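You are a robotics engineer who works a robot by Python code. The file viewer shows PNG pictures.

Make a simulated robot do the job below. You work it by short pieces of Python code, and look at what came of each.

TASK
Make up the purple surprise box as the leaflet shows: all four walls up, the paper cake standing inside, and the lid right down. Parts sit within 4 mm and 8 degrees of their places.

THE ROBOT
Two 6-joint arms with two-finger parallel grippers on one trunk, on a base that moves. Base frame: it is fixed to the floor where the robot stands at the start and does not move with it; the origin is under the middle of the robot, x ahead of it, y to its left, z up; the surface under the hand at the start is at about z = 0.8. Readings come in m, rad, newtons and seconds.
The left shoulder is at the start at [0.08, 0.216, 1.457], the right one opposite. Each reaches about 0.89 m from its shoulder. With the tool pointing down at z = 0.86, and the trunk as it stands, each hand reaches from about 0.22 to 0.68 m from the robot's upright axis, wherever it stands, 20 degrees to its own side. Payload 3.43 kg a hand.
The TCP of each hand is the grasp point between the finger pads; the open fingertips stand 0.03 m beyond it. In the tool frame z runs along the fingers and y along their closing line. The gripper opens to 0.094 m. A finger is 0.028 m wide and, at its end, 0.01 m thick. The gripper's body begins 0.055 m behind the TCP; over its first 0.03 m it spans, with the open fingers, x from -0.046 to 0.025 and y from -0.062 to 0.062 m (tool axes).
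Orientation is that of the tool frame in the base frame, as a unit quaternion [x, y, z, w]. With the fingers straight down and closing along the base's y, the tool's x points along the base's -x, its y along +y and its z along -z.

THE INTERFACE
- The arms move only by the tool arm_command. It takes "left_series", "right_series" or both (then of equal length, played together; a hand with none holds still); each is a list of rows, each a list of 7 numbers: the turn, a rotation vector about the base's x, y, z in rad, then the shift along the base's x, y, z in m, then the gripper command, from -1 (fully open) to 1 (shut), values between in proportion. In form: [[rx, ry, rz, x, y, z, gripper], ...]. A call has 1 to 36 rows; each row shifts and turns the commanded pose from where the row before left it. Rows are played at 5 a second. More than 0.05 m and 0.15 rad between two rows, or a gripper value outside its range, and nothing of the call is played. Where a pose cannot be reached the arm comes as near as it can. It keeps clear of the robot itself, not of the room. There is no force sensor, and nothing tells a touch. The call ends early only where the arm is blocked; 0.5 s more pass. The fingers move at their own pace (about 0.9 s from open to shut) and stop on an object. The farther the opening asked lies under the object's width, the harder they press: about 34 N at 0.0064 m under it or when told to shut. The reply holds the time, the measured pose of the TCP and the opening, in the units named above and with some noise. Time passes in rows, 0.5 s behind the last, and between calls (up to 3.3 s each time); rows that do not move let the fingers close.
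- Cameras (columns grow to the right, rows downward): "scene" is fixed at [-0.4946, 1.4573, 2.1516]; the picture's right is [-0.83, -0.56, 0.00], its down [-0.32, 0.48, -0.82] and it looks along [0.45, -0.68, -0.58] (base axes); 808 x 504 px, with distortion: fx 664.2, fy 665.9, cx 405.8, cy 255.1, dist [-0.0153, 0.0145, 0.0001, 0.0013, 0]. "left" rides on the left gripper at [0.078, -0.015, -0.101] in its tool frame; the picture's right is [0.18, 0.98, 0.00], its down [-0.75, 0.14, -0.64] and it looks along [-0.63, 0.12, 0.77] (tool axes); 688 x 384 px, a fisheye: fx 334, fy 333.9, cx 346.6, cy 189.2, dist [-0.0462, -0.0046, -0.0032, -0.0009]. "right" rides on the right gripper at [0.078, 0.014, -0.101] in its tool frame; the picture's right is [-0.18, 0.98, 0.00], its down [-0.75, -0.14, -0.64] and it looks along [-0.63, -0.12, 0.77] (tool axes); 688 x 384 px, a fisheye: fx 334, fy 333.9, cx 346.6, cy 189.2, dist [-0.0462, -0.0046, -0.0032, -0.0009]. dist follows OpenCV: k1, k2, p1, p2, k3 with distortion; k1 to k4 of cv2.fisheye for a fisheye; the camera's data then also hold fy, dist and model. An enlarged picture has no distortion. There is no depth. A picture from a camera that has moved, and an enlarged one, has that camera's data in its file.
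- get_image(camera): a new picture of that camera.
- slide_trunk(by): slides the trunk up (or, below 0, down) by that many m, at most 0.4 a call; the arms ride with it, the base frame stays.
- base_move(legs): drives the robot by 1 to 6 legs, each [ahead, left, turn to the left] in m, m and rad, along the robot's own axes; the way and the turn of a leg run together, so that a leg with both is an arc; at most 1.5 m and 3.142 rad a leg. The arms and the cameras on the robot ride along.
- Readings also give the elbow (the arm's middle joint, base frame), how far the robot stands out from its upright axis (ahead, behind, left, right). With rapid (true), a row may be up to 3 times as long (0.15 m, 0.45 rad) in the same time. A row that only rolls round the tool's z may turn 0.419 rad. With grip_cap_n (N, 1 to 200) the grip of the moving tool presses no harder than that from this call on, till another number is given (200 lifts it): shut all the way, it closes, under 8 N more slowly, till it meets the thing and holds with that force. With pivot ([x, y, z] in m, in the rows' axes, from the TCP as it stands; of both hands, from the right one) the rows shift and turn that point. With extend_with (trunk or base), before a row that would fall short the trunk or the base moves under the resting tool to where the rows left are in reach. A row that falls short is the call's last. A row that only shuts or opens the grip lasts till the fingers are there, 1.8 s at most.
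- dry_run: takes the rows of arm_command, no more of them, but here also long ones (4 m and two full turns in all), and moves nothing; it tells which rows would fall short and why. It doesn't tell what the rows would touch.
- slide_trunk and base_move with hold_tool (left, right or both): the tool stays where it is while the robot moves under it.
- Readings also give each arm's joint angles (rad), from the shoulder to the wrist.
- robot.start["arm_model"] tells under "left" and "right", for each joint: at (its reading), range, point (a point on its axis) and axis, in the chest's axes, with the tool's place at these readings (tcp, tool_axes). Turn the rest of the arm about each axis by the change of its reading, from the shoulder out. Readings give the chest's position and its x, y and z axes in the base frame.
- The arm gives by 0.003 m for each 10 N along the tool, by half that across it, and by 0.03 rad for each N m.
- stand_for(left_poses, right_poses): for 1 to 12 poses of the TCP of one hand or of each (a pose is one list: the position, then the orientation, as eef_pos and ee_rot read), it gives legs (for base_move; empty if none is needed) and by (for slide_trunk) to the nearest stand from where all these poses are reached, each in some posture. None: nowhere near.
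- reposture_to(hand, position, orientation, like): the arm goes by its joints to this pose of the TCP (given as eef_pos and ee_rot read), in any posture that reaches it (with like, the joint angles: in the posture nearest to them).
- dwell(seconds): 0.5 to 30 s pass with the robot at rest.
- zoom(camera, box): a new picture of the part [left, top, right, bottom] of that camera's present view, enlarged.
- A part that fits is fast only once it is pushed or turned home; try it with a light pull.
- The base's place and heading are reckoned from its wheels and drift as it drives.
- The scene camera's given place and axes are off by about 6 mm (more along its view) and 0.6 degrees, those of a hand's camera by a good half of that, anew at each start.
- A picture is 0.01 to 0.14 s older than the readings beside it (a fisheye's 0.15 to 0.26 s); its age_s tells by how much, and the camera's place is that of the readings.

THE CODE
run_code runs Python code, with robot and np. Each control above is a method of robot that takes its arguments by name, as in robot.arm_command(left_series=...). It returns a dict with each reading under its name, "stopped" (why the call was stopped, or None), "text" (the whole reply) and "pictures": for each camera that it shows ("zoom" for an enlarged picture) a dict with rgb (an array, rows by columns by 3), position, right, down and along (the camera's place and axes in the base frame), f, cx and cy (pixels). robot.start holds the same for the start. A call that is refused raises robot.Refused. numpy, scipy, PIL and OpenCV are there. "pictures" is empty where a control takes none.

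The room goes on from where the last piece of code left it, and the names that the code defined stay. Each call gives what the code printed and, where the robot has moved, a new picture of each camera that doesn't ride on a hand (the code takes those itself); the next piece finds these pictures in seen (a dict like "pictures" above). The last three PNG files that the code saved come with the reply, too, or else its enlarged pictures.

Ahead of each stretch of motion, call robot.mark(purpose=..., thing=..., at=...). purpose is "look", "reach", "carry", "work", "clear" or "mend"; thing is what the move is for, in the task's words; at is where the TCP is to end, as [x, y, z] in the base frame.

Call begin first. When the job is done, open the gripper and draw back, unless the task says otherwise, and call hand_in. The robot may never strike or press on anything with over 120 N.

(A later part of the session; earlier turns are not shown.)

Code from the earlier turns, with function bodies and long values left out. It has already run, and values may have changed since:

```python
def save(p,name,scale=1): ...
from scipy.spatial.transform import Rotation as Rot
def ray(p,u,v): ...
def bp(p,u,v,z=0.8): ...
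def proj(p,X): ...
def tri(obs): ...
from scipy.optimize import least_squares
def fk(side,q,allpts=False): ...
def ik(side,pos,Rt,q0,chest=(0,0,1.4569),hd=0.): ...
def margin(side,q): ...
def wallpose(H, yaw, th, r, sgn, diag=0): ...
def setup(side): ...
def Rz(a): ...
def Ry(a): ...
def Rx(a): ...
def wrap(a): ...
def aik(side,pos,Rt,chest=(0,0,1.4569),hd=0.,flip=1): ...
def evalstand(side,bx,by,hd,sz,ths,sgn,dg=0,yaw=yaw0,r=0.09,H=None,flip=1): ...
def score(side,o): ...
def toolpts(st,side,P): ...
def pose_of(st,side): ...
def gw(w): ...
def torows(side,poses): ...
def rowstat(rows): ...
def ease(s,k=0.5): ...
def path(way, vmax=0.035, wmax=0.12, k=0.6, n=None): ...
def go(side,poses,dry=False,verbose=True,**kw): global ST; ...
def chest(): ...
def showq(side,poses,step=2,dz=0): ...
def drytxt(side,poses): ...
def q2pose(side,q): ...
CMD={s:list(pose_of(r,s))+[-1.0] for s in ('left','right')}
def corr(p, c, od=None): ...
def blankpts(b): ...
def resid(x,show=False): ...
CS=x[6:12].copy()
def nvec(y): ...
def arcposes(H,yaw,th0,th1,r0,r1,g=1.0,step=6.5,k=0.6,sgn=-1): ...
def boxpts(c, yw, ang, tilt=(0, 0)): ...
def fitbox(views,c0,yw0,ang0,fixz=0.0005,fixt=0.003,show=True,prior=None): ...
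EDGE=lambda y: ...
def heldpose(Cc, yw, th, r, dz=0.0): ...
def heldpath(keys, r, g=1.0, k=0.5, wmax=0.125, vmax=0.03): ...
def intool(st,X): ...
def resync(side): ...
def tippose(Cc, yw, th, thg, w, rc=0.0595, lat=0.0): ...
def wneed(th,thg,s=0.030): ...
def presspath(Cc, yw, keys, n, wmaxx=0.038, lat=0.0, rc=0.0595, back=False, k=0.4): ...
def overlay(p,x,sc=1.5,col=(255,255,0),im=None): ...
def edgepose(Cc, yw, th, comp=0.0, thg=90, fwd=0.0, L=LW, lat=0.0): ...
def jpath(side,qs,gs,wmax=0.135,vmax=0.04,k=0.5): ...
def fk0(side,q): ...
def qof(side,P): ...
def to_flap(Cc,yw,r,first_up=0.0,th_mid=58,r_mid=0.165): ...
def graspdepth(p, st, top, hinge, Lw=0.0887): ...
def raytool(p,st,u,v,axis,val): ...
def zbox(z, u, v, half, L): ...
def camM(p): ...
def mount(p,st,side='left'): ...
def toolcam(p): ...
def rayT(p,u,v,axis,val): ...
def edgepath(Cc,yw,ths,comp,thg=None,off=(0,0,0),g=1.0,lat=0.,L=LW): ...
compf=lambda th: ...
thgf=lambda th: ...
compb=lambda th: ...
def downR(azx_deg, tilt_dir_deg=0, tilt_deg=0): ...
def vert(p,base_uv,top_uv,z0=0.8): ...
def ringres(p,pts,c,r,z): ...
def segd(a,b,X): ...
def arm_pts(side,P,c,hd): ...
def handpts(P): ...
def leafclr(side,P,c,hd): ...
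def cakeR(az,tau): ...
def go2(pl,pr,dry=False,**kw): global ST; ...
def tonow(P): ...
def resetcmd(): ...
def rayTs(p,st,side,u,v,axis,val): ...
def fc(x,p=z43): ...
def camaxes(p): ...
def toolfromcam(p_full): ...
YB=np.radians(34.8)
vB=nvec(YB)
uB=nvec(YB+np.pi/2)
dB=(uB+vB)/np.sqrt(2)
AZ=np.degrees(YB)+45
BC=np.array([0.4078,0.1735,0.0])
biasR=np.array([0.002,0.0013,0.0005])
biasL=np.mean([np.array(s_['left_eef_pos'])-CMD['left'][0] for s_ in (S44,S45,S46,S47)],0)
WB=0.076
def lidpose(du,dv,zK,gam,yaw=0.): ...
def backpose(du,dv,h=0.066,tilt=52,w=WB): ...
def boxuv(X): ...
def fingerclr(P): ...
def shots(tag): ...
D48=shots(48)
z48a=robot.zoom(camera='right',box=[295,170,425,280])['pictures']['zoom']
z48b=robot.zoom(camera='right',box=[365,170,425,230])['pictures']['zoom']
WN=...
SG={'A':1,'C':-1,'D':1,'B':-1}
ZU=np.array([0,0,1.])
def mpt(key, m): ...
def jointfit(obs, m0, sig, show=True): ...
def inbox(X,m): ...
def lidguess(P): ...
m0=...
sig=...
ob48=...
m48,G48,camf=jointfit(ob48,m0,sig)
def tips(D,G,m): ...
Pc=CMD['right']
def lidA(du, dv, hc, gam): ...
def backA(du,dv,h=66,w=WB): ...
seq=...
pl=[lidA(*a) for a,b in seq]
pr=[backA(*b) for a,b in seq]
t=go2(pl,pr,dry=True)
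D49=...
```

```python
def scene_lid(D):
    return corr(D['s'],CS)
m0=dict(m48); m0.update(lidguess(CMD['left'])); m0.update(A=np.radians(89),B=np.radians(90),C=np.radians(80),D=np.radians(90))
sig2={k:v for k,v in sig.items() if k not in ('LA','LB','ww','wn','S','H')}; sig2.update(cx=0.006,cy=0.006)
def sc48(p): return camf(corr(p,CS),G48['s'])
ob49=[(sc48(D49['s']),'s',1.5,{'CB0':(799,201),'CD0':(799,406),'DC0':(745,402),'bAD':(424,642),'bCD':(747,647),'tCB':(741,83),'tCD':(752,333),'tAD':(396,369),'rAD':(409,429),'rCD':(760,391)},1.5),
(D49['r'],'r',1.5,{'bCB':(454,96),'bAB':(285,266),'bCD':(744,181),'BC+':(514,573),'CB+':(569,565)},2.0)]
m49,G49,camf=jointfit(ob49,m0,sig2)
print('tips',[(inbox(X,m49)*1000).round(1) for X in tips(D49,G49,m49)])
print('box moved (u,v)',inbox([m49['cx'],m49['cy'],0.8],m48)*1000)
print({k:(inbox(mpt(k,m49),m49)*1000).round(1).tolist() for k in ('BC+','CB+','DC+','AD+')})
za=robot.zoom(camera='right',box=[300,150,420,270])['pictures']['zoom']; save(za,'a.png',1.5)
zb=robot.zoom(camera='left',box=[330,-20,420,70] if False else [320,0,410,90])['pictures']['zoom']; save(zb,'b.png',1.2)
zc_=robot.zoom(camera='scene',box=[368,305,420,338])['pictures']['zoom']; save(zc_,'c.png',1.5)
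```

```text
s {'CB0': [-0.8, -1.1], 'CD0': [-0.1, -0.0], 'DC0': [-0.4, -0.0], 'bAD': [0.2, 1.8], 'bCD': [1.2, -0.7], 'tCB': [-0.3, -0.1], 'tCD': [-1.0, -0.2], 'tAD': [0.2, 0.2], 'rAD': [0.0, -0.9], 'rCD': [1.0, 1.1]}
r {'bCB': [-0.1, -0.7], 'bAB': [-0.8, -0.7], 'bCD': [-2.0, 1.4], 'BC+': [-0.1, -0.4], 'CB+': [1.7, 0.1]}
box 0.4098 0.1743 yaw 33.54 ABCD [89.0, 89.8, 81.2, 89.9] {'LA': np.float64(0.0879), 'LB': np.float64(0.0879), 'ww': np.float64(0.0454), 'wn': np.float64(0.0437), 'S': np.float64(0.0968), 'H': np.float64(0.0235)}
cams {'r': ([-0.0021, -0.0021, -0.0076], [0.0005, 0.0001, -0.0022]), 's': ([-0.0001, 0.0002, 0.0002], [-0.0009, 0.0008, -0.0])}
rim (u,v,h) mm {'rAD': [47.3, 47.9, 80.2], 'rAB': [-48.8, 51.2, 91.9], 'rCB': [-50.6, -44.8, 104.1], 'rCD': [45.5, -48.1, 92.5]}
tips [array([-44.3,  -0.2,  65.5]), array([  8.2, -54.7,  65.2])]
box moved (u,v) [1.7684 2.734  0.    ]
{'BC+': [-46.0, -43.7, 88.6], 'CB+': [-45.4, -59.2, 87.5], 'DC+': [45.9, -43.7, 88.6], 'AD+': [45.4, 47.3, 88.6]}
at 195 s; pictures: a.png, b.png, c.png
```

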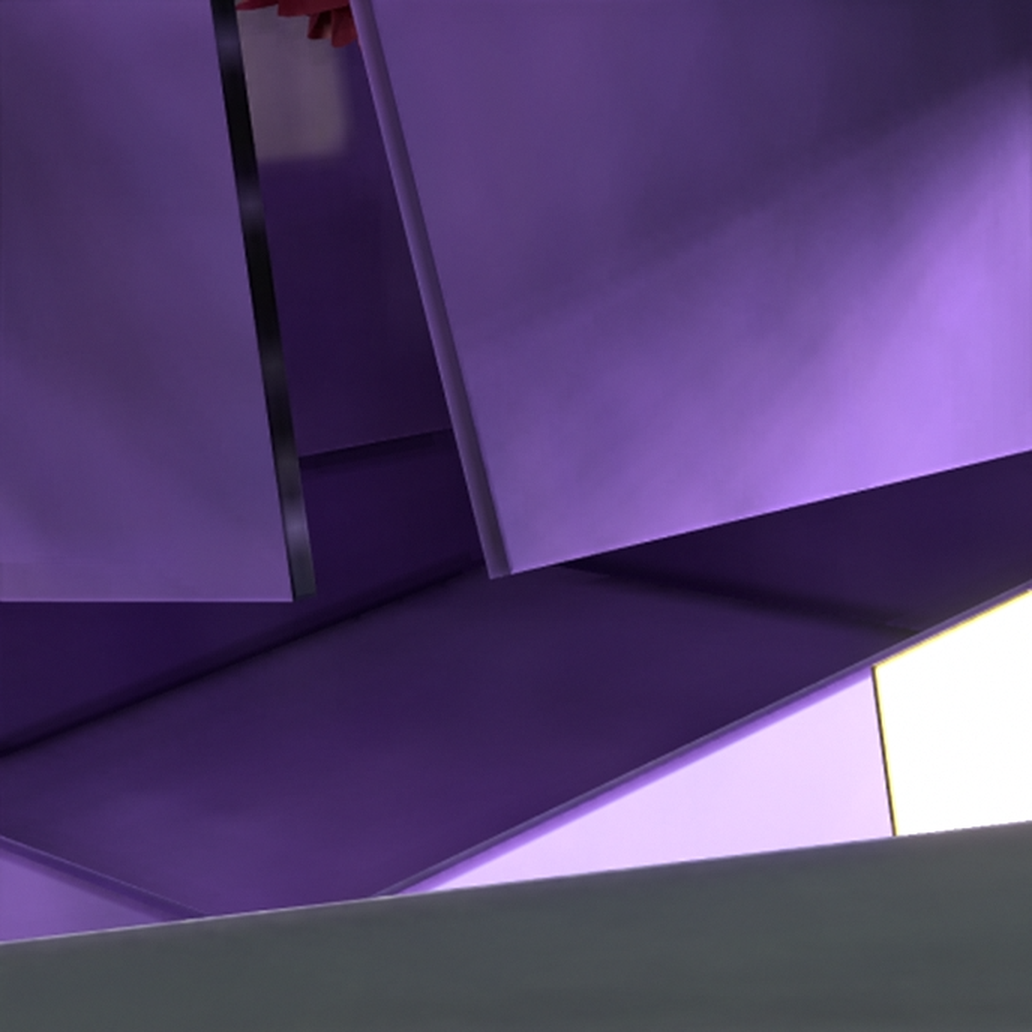

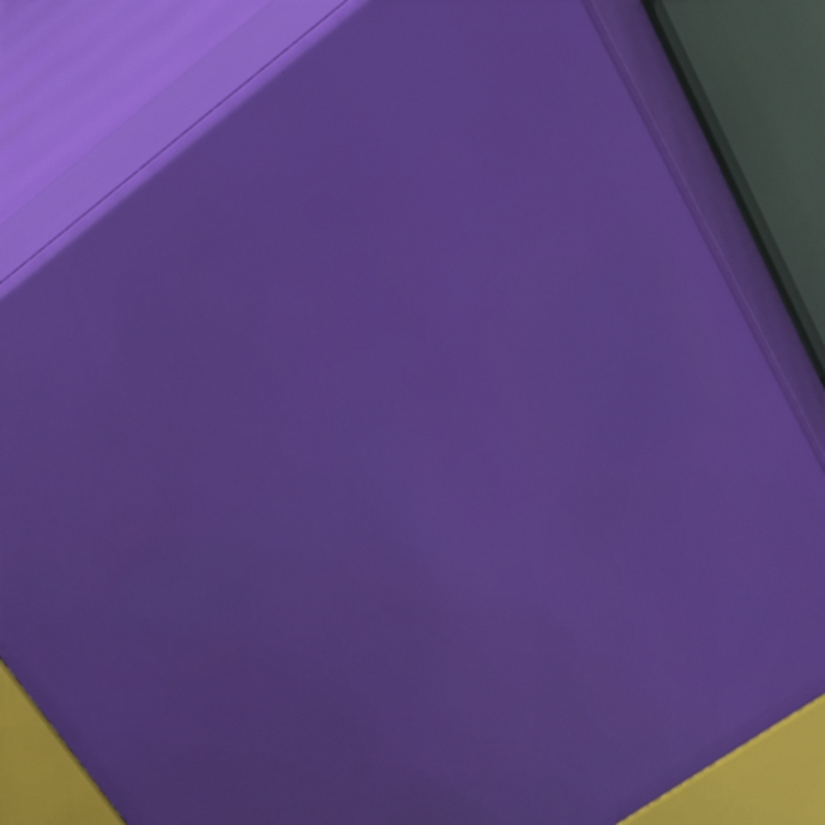

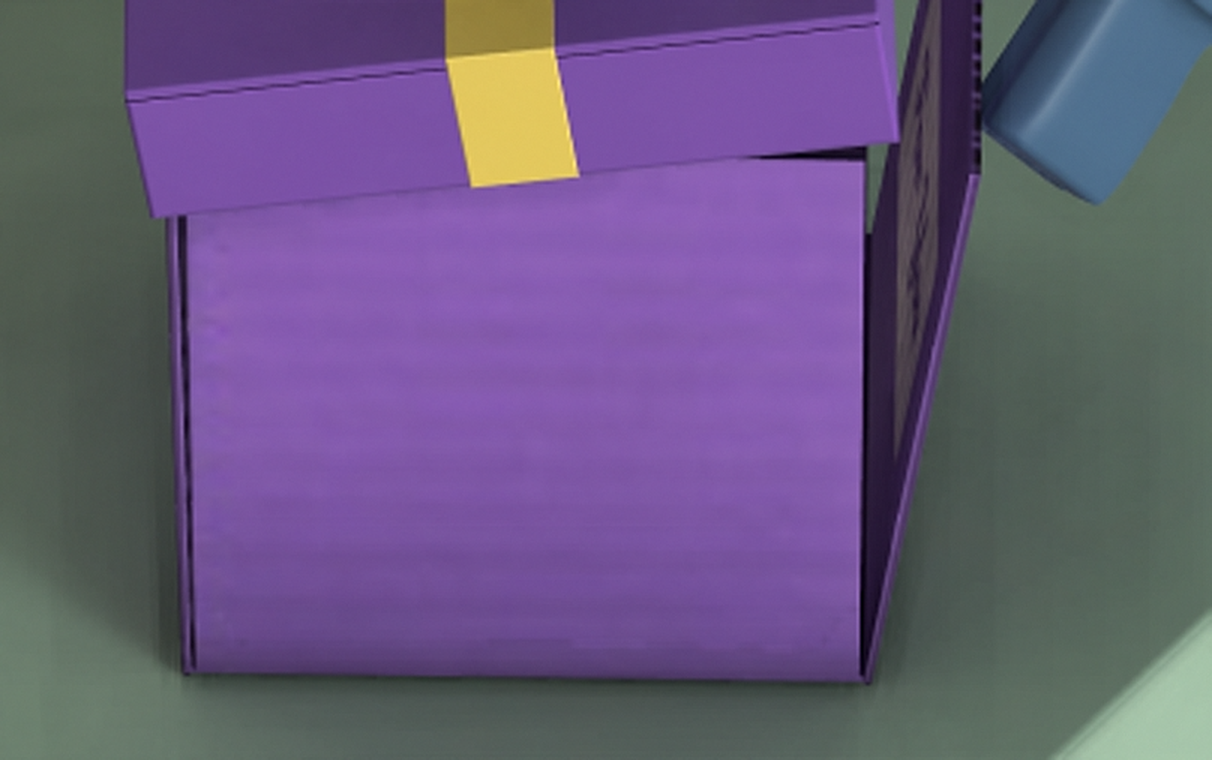

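```python
pr=[backA(3.4,-5.8),backA(4,-2.2),backA(4.4,1.2),backA(4.5,3.0)]
robot.mark(purpose='work',thing='last wall of the purple surprise box (press it upright under the lid)',at=[float(x) for x in pr[-1][0]])
o=go('right',pr); D50=shots(50)
D50['s2']=robot.zoom(camera='scene',box=[368,305,420,338])['pictures']['zoom']; save(D50['s2'],'c.png',1.5)
```

```text
(4, np.float64(0.0), np.float64(0.0036)) stopped: None pos [0.3987 0.1222 0.8737] err [0.0009 0.0038 0.0007] [-0.0057  0.0001  0.0045] w 0.0757 q [-0.639, -0.204, 0.0, 1.442, 0.553, -0.41, -0.686] chest [0.0919, -0.1114, 1.5021]
at 196 s; pictures: scene, a.png, b.png, c.png
```

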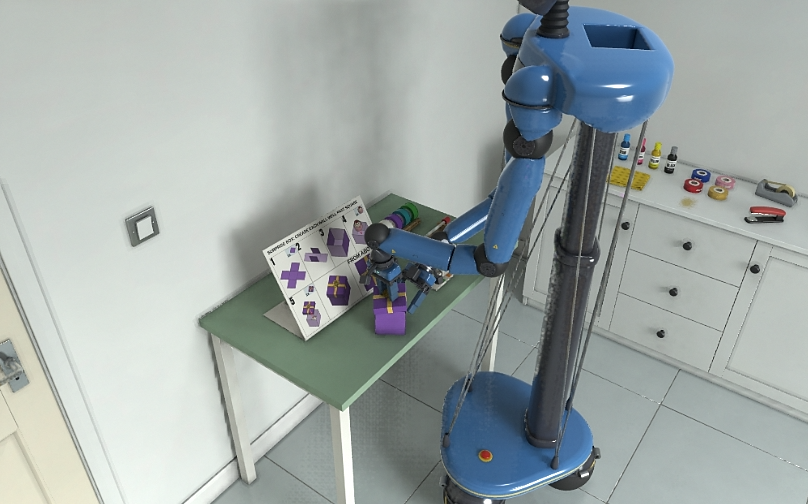

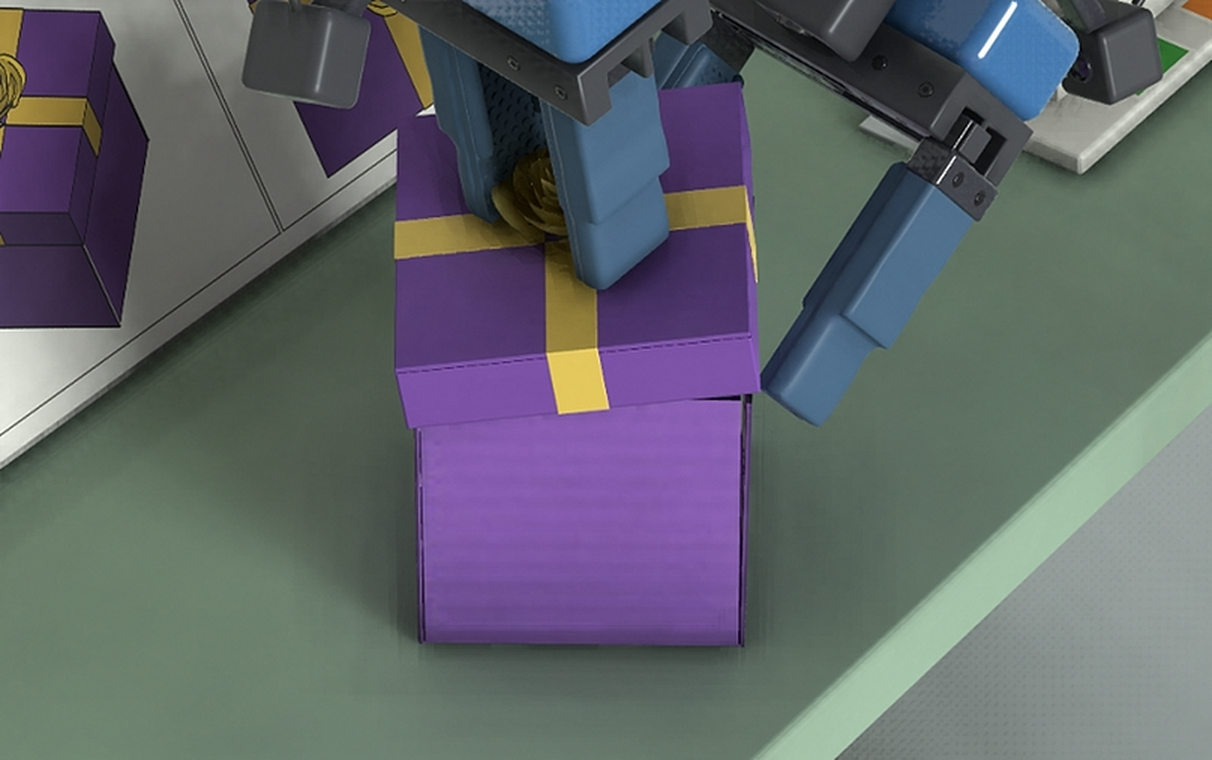

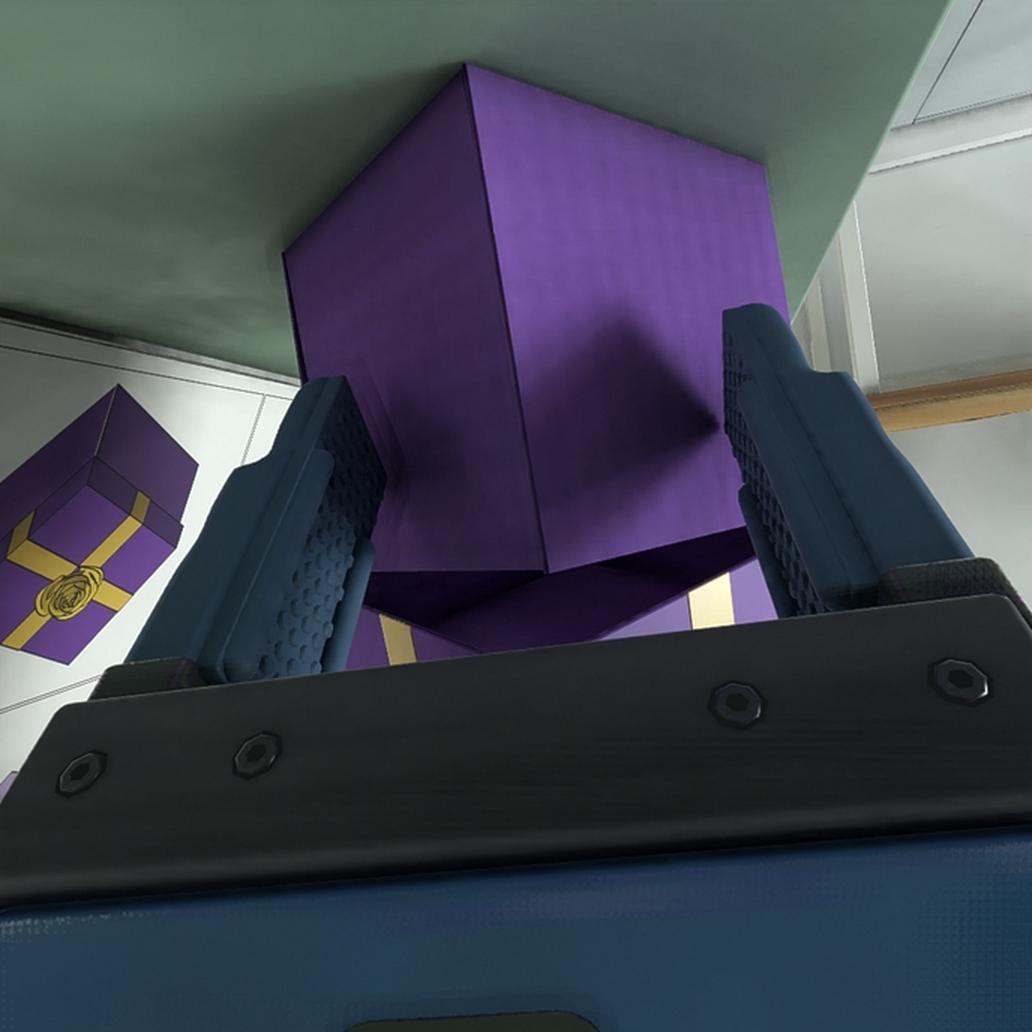

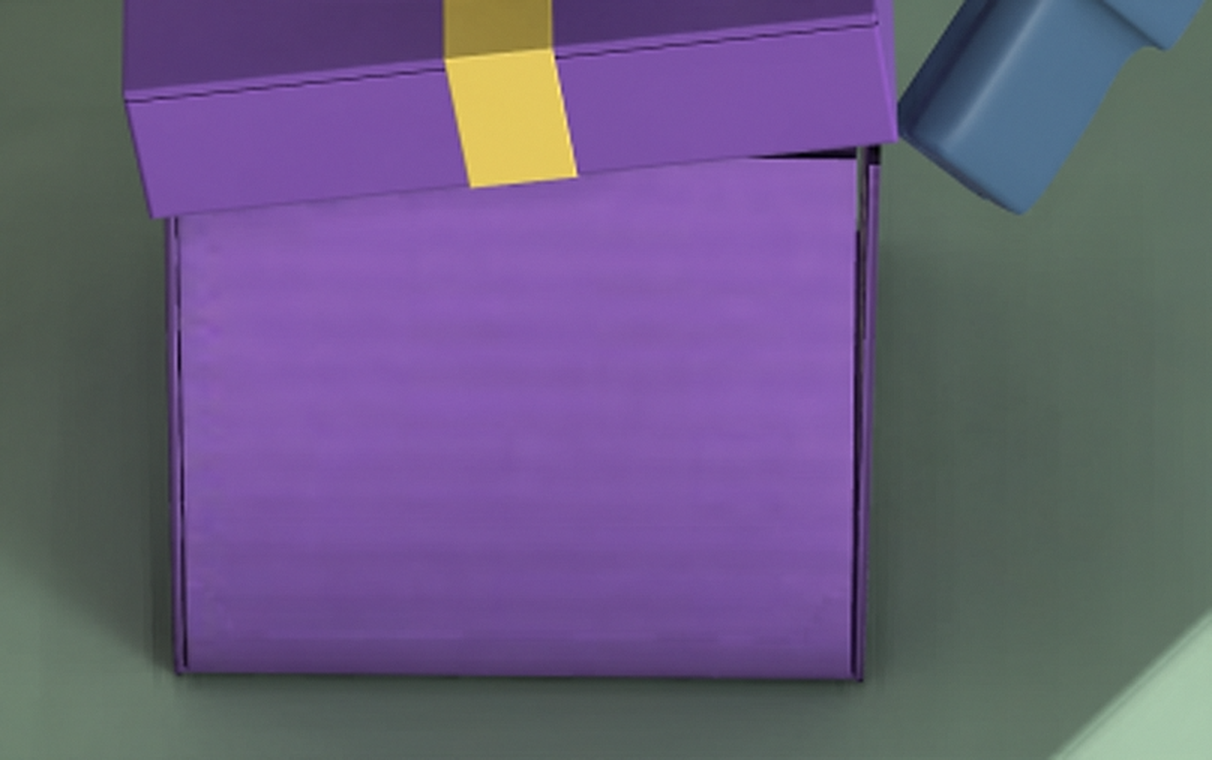

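```python
m0=dict(m49); m0.update(C=np.radians(89.3))
ob50=[(sc48(D50['s']),'s',1.5,{'tCB':(741,83),'tCD':(751,333),'tAD':(396,369)},1.5),
(sc48(D50['s2']),'s',1.5,{'DC+':(857,159),'CD+':(879,166),'bAD':(177,675),'bCD':(862,681),'rAD':(152,218),'rCD':(897,141),'tAD':(125,92)},2.0),
(D50['r'],'r',1.5,{'bCB':(466,63),'bAB':(283,254),'bCD':(765,166),'BC+':(541,570),'CB+':(549,572)},2.0)]
m50,G50,camf=jointfit(ob50,m0,sig2)
print('tips',[(inbox(X,m50)*1000).round(1) for X in tips(D50,G50,m50)])
print('box moved (u,v)',inbox([m50['cx'],m50['cy'],0.8],m48)*1000, 'lid rot',m50['rx'],m50['ry'],m50['rz'],lidguess(CMD['left']))
print({k:(inbox(mpt(k,m50),m50)*1000).round(1).tolist() for k in ('BC+','CB+','DC+','AD+')})
# what the rim would do when levelled by the commanded change
def predict(P,m):
    Pc=CMD['left']; Rr=P[1]@Pc[1].T; return {k:(inbox(P[0]+biasL+Rr@(mpt(k,m)-Pc[0]-biasL),m)*1000).round(1).tolist() for k in ('rAD','rAB','rCB','rCD')}
for gam,hc,yw_ in ((8,88.7,-0.8),(4,84.2,-0.8),(0,79.6,-0.8)):
    print(gam,predict(lidpose((-1-0.2)/1000,(7-0.9)/1000,0.8+hc/1000-0.0653*np.sin(np.radians(gam)),gam,yw_),m50))
```

```text
s {'tCB': [-0.6, 0.3], 'tCD': [-0.8, 0.1], 'tAD': [-0.4, 0.3]}
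s {'DC+': [-1.6, 0.0], 'CD+': [0.6, -0.9], 'bAD': [-0.4, 0.5], 'bCD': [1.3, 0.3], 'rAD': [0.2, -1.0], 'rCD': [1.4, 0.2], 'tAD': [-0.0, 0.2]}
r {'bCB': [1.9, -0.2], 'bAB': [0.7, -0.8], 'bCD': [-2.1, -1.3], 'BC+': [0.3, 1.3], 'CB+': [-1.2, 0.1]}
box 0.4119 0.1744 yaw 33.48 ABCD [89.0, 91.0, 89.3, 91.0] {'LA': np.float64(0.0879), 'LB': np.float64(0.0879), 'ww': np.float64(0.0454), 'wn': np.float64(0.0437), 'S': np.float64(0.0968), 'H': np.float64(0.0235)}
cams {'r': ([-0.0032, 0.0029, -0.0013], [-0.0004, -0.0002, -0.0013]), 's': ([-0.0, 0.0001, 0.0001], [-0.0003, 0.0008, 0.0008])}
rim (u,v,h) mm {'rAD': [47.6, 46.8, 80.8], 'rAB': [-48.4, 50.1, 92.4], 'rCB': [-50.2, -45.9, 104.7], 'rCD': [45.9, -49.2, 93.0]}
tips [array([-41.6,   8.6,  65.7]), array([ 10.6, -46.2,  65.7])]
box moved (u,v) [0.7706 4.5076 0.    ] lid rot -0.17202751762055768 0.03509129491903137 0.002755757151049514 {'lx': np.float64(0.4135508193051594), 'ly': np.float64(0.17631250433437703), 'lz': np.float64(0.891), 'rx': np.float64(-0.17177453842730614), 'ry': np.float64(0.0309071177361588), 'rz': np.float64(-4.140959732562434e-18)}
{'BC+': [-44.3, -43.7, 88.6], 'CB+': [-45.4, -46.8, 88.6], 'DC+': [44.2, -43.7, 88.6], 'AD+': [45.4, 47.3, 88.6]}
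8 {'rAD': [47.6, 46.8, 80.7], 'rAB': [-48.7, 48.5, 90.2], 'rCB': [-49.4, -47.9, 99.9], 'rCD': [46.9, -49.5, 90.5]}
4 {'rAD': [47.5, 46.8, 80.8], 'rAB': [-49.2, 48.1, 85.4], 'rCB': [-50.2, -48.6, 90.5], 'rCD': [46.5, -49.9, 85.8]}
0 {'rAD': [47.5, 46.7, 80.8], 'rAB': [-49.3, 47.9, 80.6], 'rCB': [-50.5, -48.9, 80.9], 'rCD': [46.3, -50.1, 81.1]}
at 196 s; pictures: none, as the robot has not moved
```

```python
def lidK(du,dv,hK,gam,yw_): return lidpose((du-0.2)/1000,(dv-0.9)/1000,0.8+hK/1000,gam,yw_)
pl=[lidK(-0.8,6.9,79.7,9.5,-0.6),lidK(-0.5,6.8,79.7,8.3,-1.1),lidK(-0.4,6.8,79.6,6.5,-1.2),lidK(-0.4,6.8,79.5,4.5,-1.2),lidK(-0.4,6.8,79.3,2.7,-1.2),lidK(-0.4,6.8,79.0,1.5,-1.2)]
pr=[backA(4.5,3.4)]*len(pl)
robot.mark(purpose='work',thing='lid of the purple surprise box (level it over the walls)',at=[float(x) for x in pl[-1][0]])
o=go2(pl,pr); D51=shots(51)
```

```text
left pos [0.4114 0.1798 0.9357] err [ 0.0004  0.0035 -0.0008] [-0.0036 -0.0003  0.002 ] w 0.0322 q [-0.3, 0.002, 0.0, 1.688, 0.026, -1.698, -1.953]
right pos [0.3988 0.1223 0.8735] err [0.0007 0.0037 0.0005] [-0.004  -0.002   0.0051] w 0.0757 q [-0.639, -0.202, 0.0, 1.44, 0.552, -0.408, -0.686]
(6, np.float64(0.035), np.float64(0.003)) (6, np.float64(0.0), np.float64(0.0004)) stopped None chest [0.0918, -0.1114, 1.5021]
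at 197 s; pictures: scene, a.png, b.png, c.png
```

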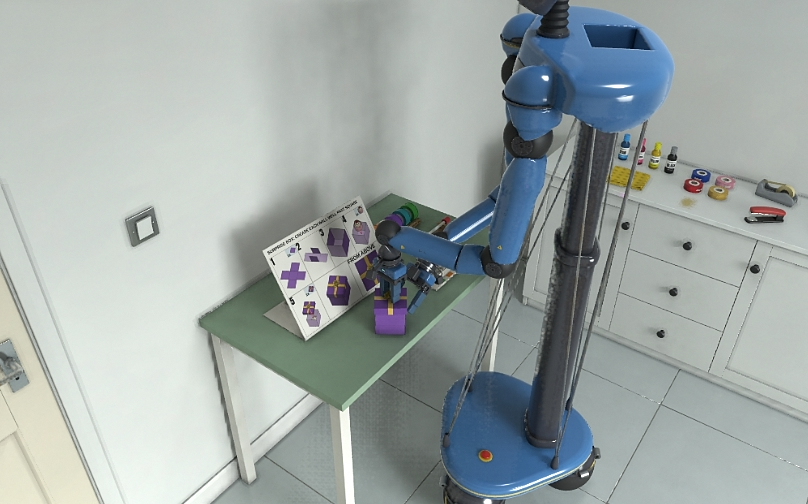

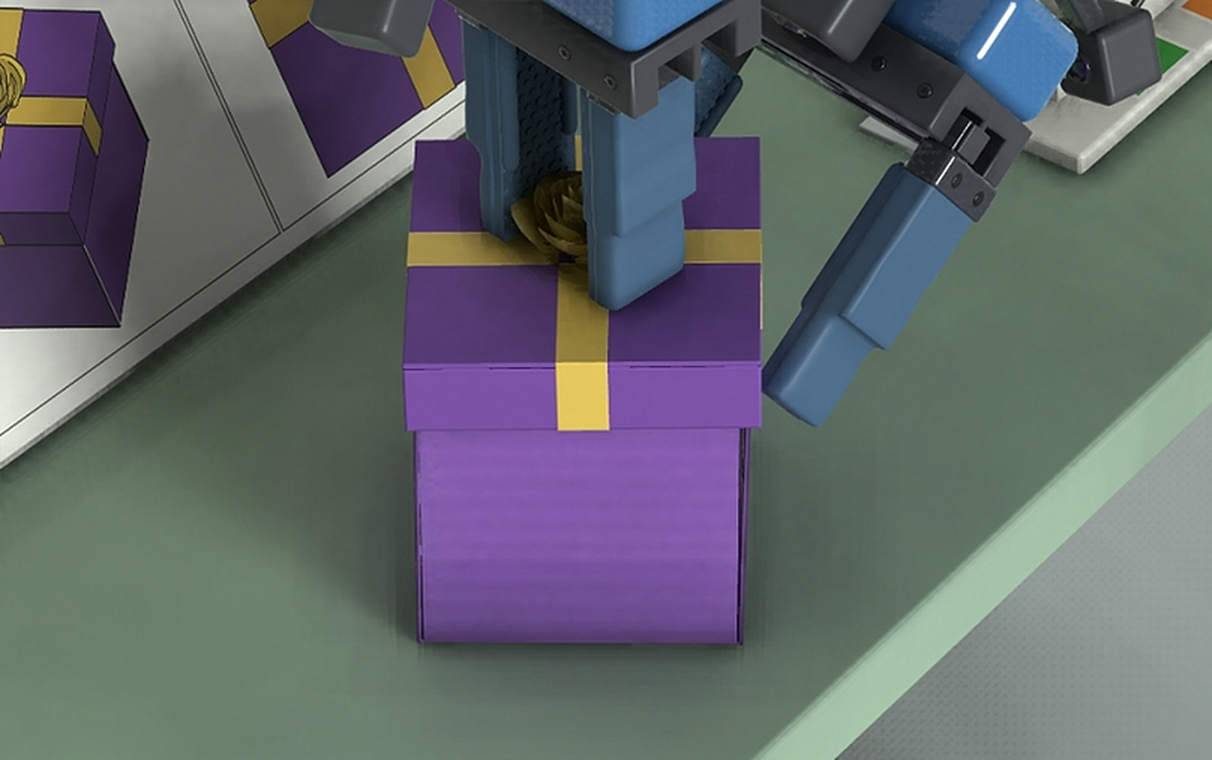

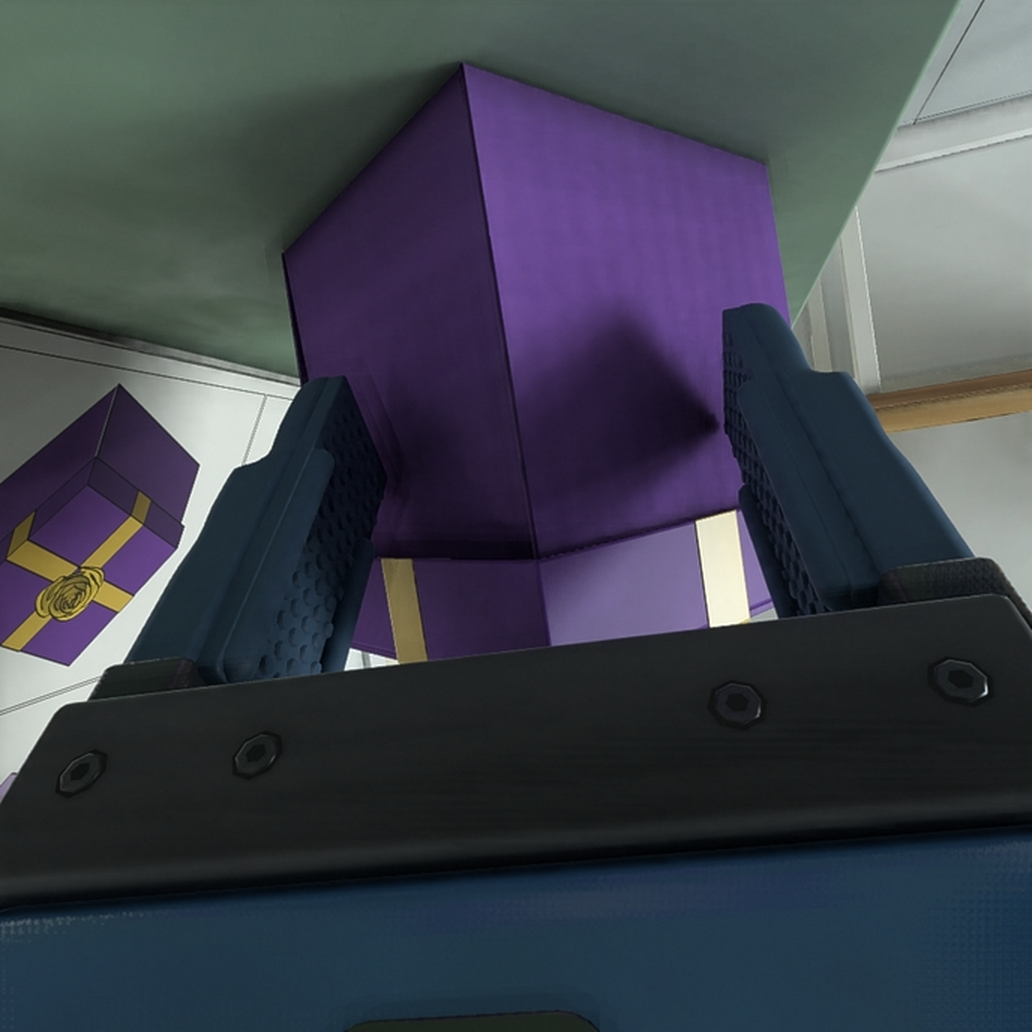

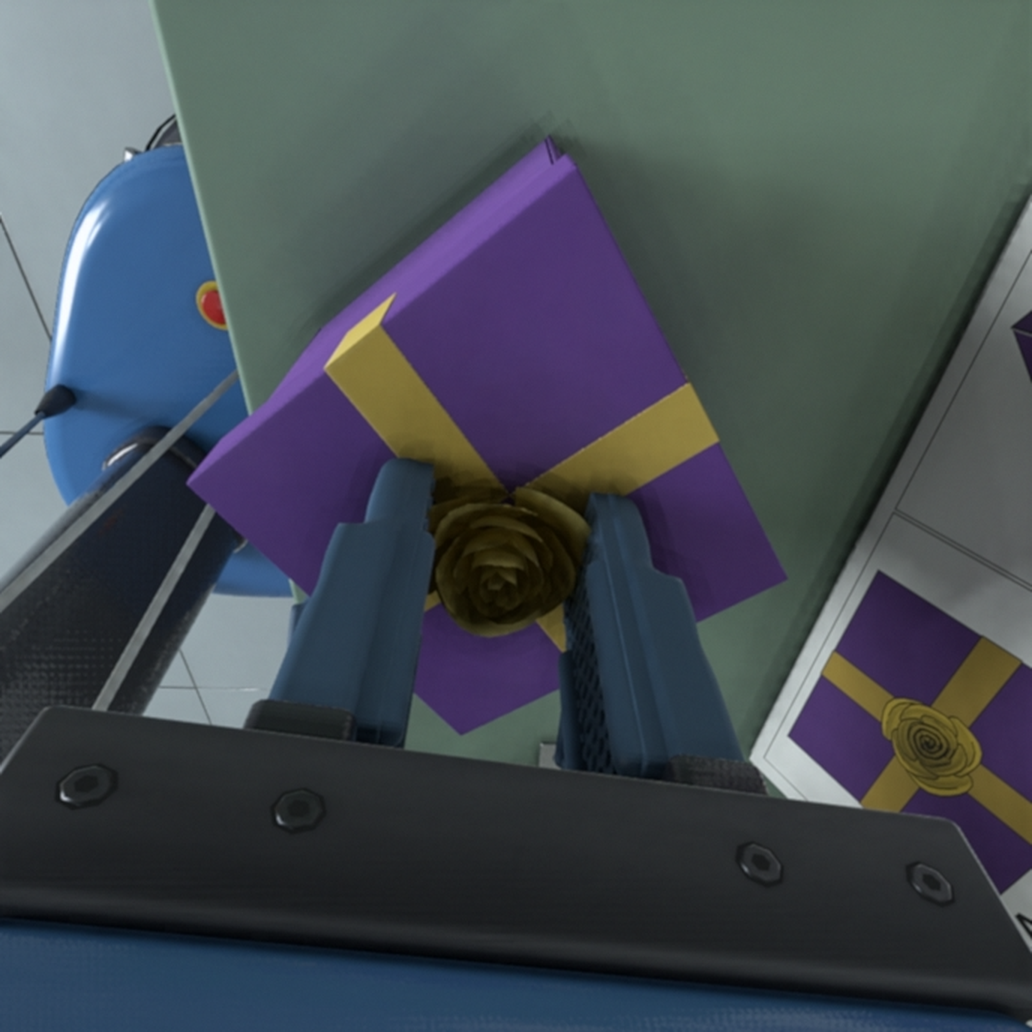

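```python
pl=[lidK(-0.3,6.9,78.0,0.4,-1.2),lidK(-0.1,7.3,76.3,0,-1.2),lidK(0.1,7.8,74,0,-1.2),lidK(0.1,7.9,71,0,-1.2),lidK(0.1,7.9,68,0,-1.2),lidK(0.1,7.9,66,0,-1.2),lidK(0.1,7.9,64.5,0,-1.2),lidK(0.1,7.9,63.5,0,-1.2),lidK(0.1,7.9,63.2,0,-1.2),lidK(0.1,7.9,63.2,0,-1.2)]
p0,R0c,g0=CMD['right']
pr=[(p0,R0c,g0)]+path([(p0,R0c,g0),(p0-dB*0.03+[0,0,0.008],R0c,g0),(p0-dB*0.11+[0.03,0,0.055],cakeR(AZ,46),gw(0.085))],n=9,k=1.0)
t=go2(pl,pr,dry=True); print(t); showq('right',pr,3)
if 'fall short' not in t:
    robot.mark(purpose='work',thing='lid of the purple surprise box (press it right down)',at=[float(x) for x in pl[-1][0]])
    o=go2(pl,pr); D52=shots(52)
```

```text
every row is in reach
[0.3981 0.1186 0.873 ] tip [0.4023 0.1419 0.8546] [-0.6401 -0.2091  0.      1.4397  0.5634 -0.3966 -0.6931] 0.561
[0.3928 0.088  0.8814] tip [0.397  0.1113 0.8629] [-0.6024 -0.2963  0.      1.5401  0.6005 -0.4282 -0.7474] 0.541
[0.3984 0.036  0.9079] tip [0.4023 0.058  0.8879] [-0.4597 -0.4212  0.      1.7516  0.5801 -0.6246 -0.7973] 0.494
[0.4086 0.0103 0.928 ] tip [0.4124 0.0316 0.9072] [-0.3394 -0.4671  0.      1.8634  0.5877 -0.7689 -0.8619] 0.466
[0.4086 0.0103 0.928 ] tip [0.4124 0.0316 0.9072] [-0.3394 -0.4671  0.      1.8634  0.5877 -0.7689 -0.8619] 0.466
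left pos [0.4111 0.1778 0.9208] err [-0.0003  0.0018  0.0018] [0.     0.     0.0008] w 0.0322 q [-0.316, -0.002, 0.0, 1.644, 0.0, -1.642, -1.939]
right pos [0.4107 0.0123 0.9288] err [0.0021 0.002  0.0008] [-0.0053 -0.0018 -0.0014] w 0.0845 q [-0.339, -0.457, 0.0, 1.861, 0.579, -0.777, -0.853]
(10, np.float64(0.019), np.float64(0.003)) (10, np.float64(0.023), np.float64(0.0202)) stopped None chest [0.0904, -0.1112, 1.5014]
at 200 s; pictures: scene, a.png, b.png, c.png
```

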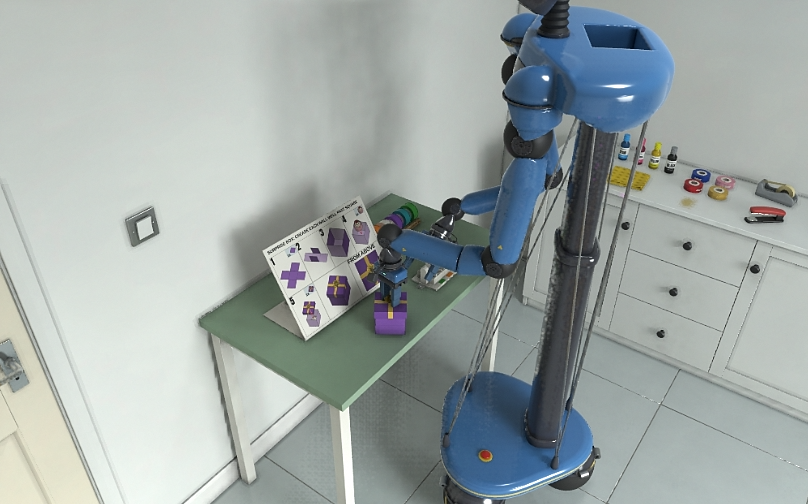

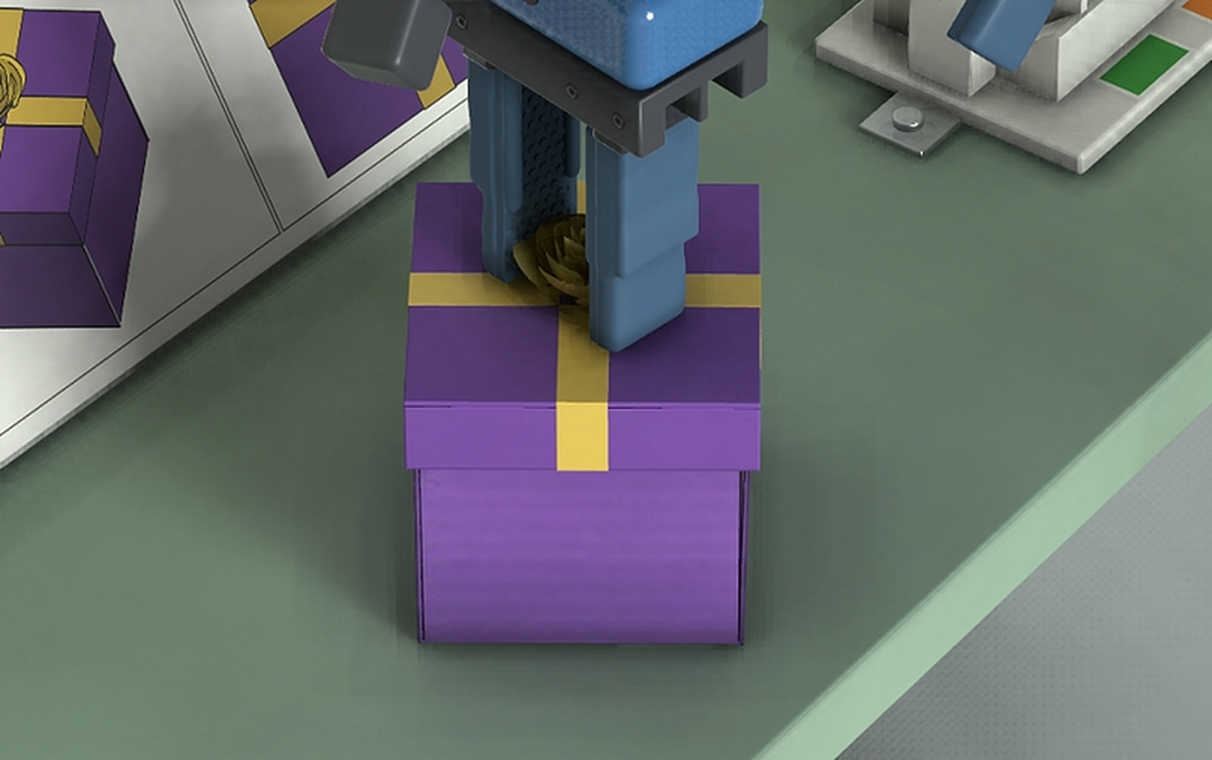

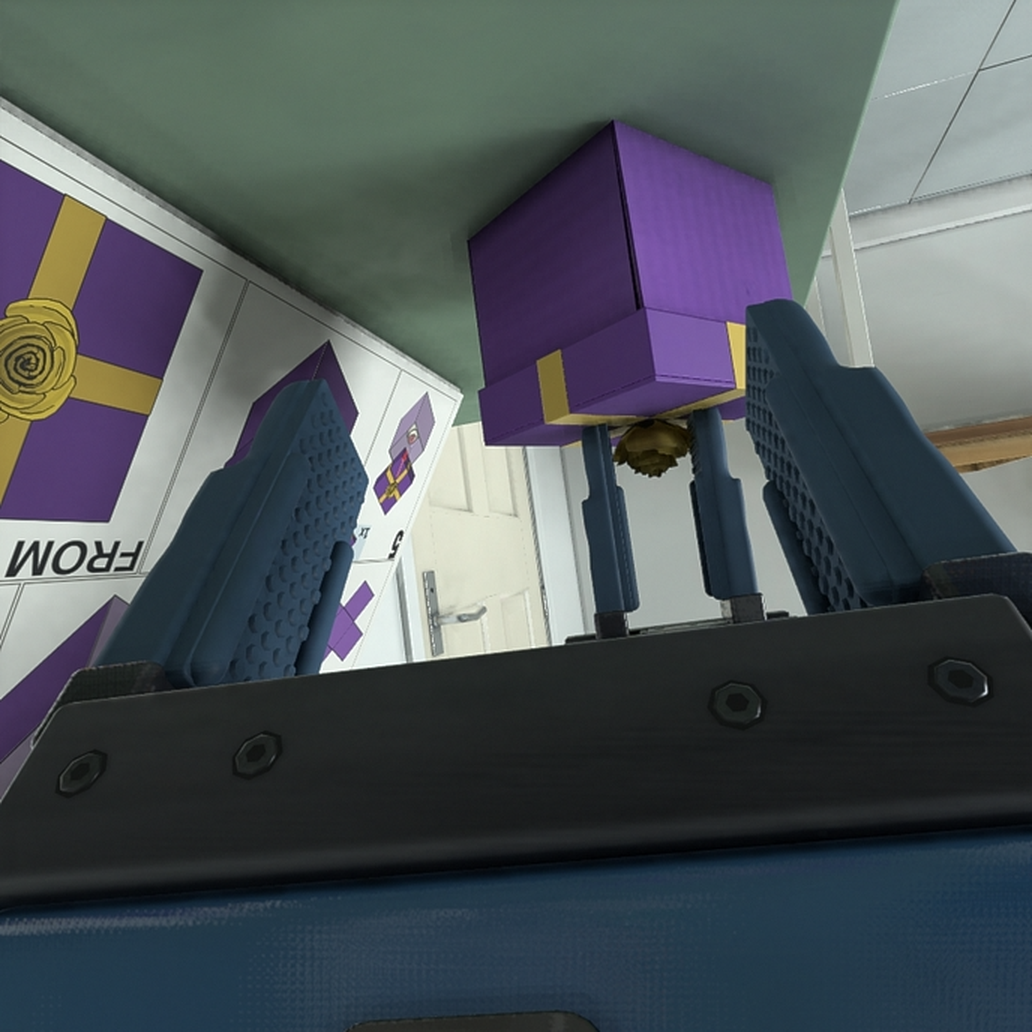

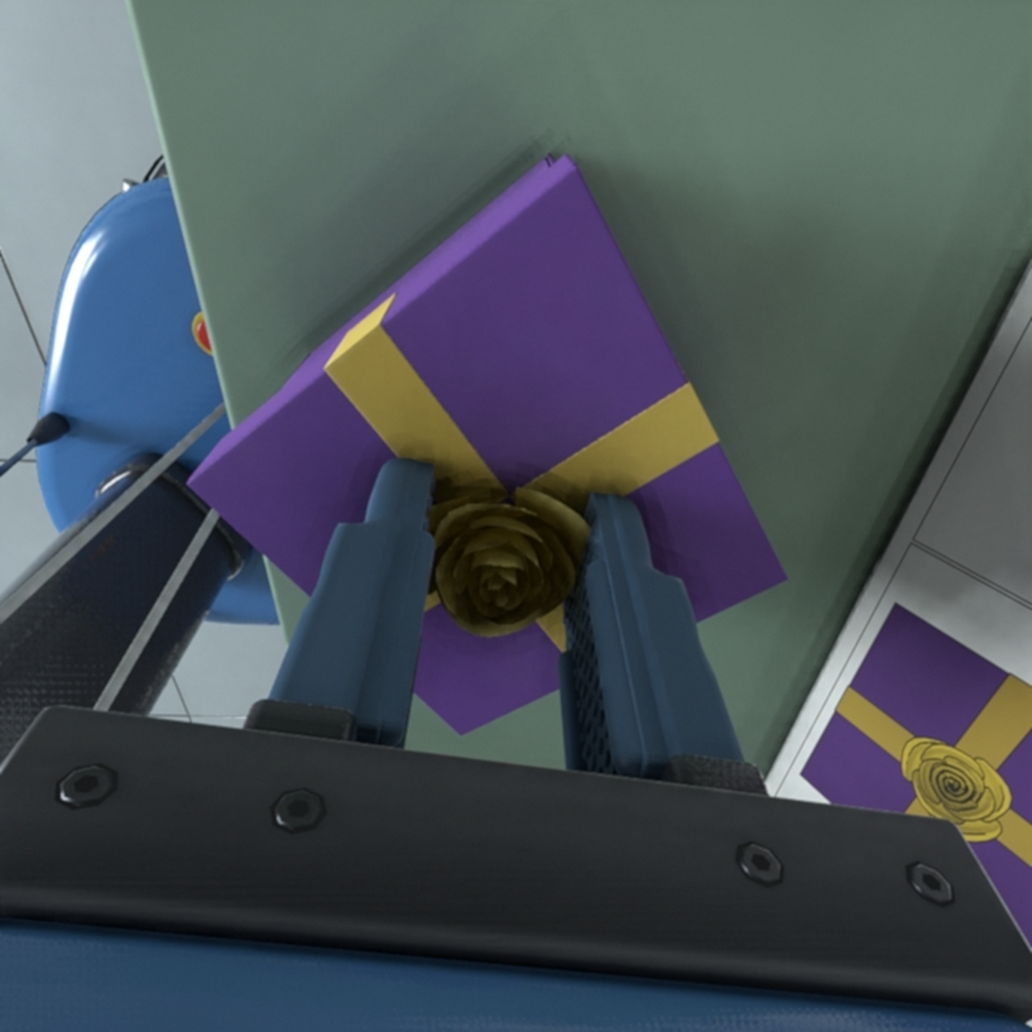

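```python
D52['s2']=robot.zoom(camera='scene',box=[364,286,420,338])['pictures']['zoom']; save(D52['s2'],'a.png',1.5)
D52['r2']=robot.zoom(camera='right',box=[310,45,450,190])['pictures']['zoom']; save(D52['r2'],'b.png',1.5)
m0=dict(m50); m0.update(lidguess(CMD['left'])); m0['lz']+=0.003
ob52=[(sc48(D52['s']),'s',1.5,{'tAB':(417,183),'tCB':(759,184),'tCD':(760,403),'tAD':(404,402),'rAD':(407,469),'rCD':(760,470),'bAD':(419,643),'bCD':(743,644)},1.5),
(D52['r'],'r',1.5,{'bCB':(614,120),'bAB':(468,240),'bCD':(771,182),'rCB':(645,307),'tCB':(657,382),'rAB':(478,390),'tAB':(486,445)},2.0)]
m52,G52,camf=jointfit(ob52,m0,sig2)
print('seated rim height would be',(0.00075+m52['LA']-(m52['H']-0.0015))*1000)
```

```text
s {'tAB': [0.1, -0.1], 'tCB': [-0.1, -0.3], 'tCD': [0.0, 0.3], 'tAD': [0.4, 0.6], 'rAD': [-0.6, -0.3], 'rCD': [-0.4, -0.6], 'bAD': [0.3, 0.2], 'bCD': [0.2, 0.3]}
r {'bCB': [-0.4, -1.0], 'bAB': [-0.1, -0.1], 'bCD': [-0.8, 2.0], 'rCB': [1.0, 0.7], 'tCB': [-0.4, -1.9], 'rAB': [0.8, 0.5], 'tAB': [-0.3, -0.1]}
box 0.4123 0.1744 yaw 33.9 ABCD [89.0, 91.0, 89.3, 91.0] {'LA': np.float64(0.0879), 'LB': np.float64(0.0879), 'ww': np.float64(0.0454), 'wn': np.float64(0.0437), 'S': np.float64(0.0968), 'H': np.float64(0.0235)}
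cams {'r': ([0.0014, -0.0005, -0.0021], [0.0002, 0.0007, -0.0012]), 's': ([-0.0, 0.0, 0.0], [-0.0002, 0.0004, -0.0001])}
rim (u,v,h) mm {'rAD': [48.5, 47.5, 66.6], 'rAB': [-48.3, 47.4, 66.7], 'rCB': [-48.2, -49.4, 67.0], 'rCD': [48.6, -49.3, 66.9]}
seated rim height would be 66.6335433579293
at 200 s; pictures: a.png, b.png
```

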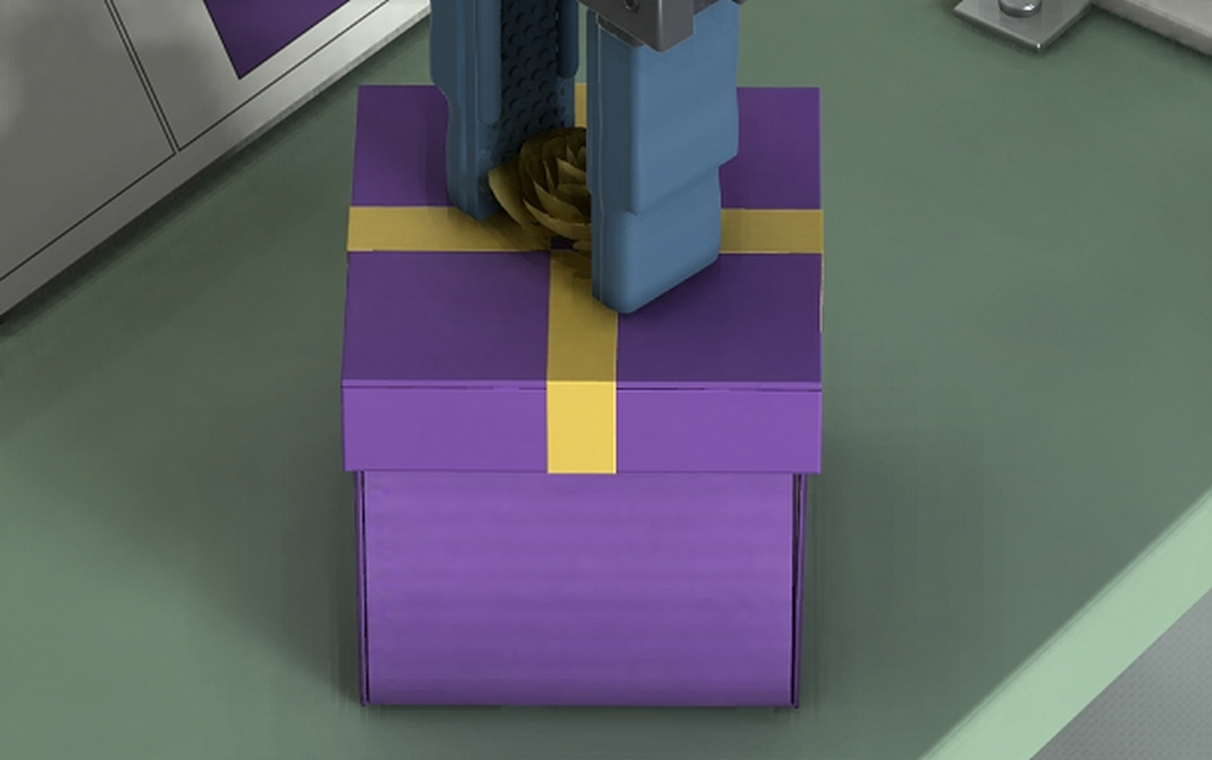

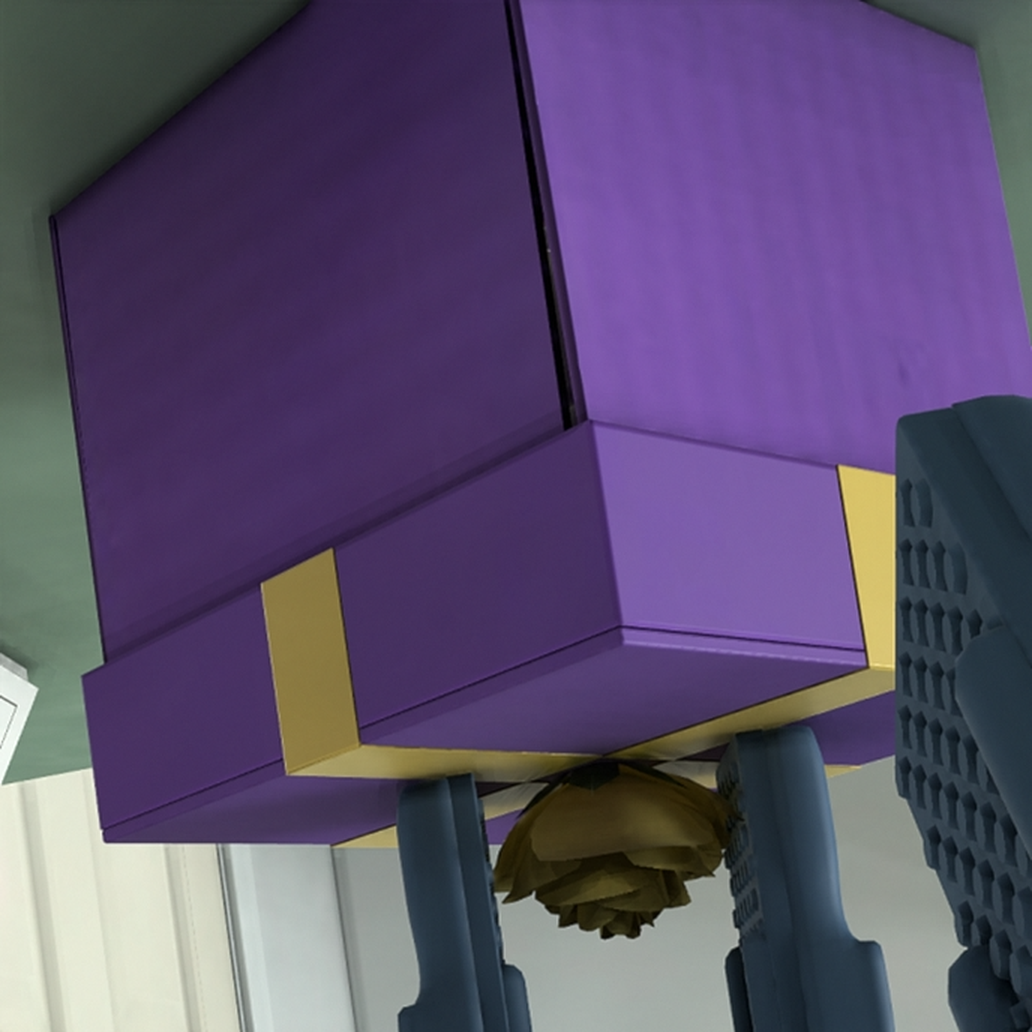

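```python
pl=[lidK(0.1,7.9,h_,0,-1.2) for h_ in (65,67.5,69.3,69.8)]
robot.mark(purpose='work',thing='lid of the purple surprise box (light pull to check that it holds)',at=[float(x) for x in pl[-1][0]])
o=go('left',pl)
s53=robot.zoom(camera='scene',box=[364,286,420,338])['pictures']['zoom']; save(s53,'a.png',1.5)
r53=robot.zoom(camera='right',box=[150,30,530,354])['pictures']['zoom']; save(r53,'b.png',1.5)
```

```text
(4, np.float64(0.0), np.float64(0.0025)) stopped: None pos [0.4113 0.1759 0.9228] err [-0.0001 -0.0001 -0.0028] [0.0003 0.0028 0.0008] w 0.0322 q [-0.318, -0.003, 0.0, 1.658, 0.0, -1.656, -1.937] chest [0.0908, -0.111, 1.5013]
at 201 s; pictures: scene, a.png, b.png
```

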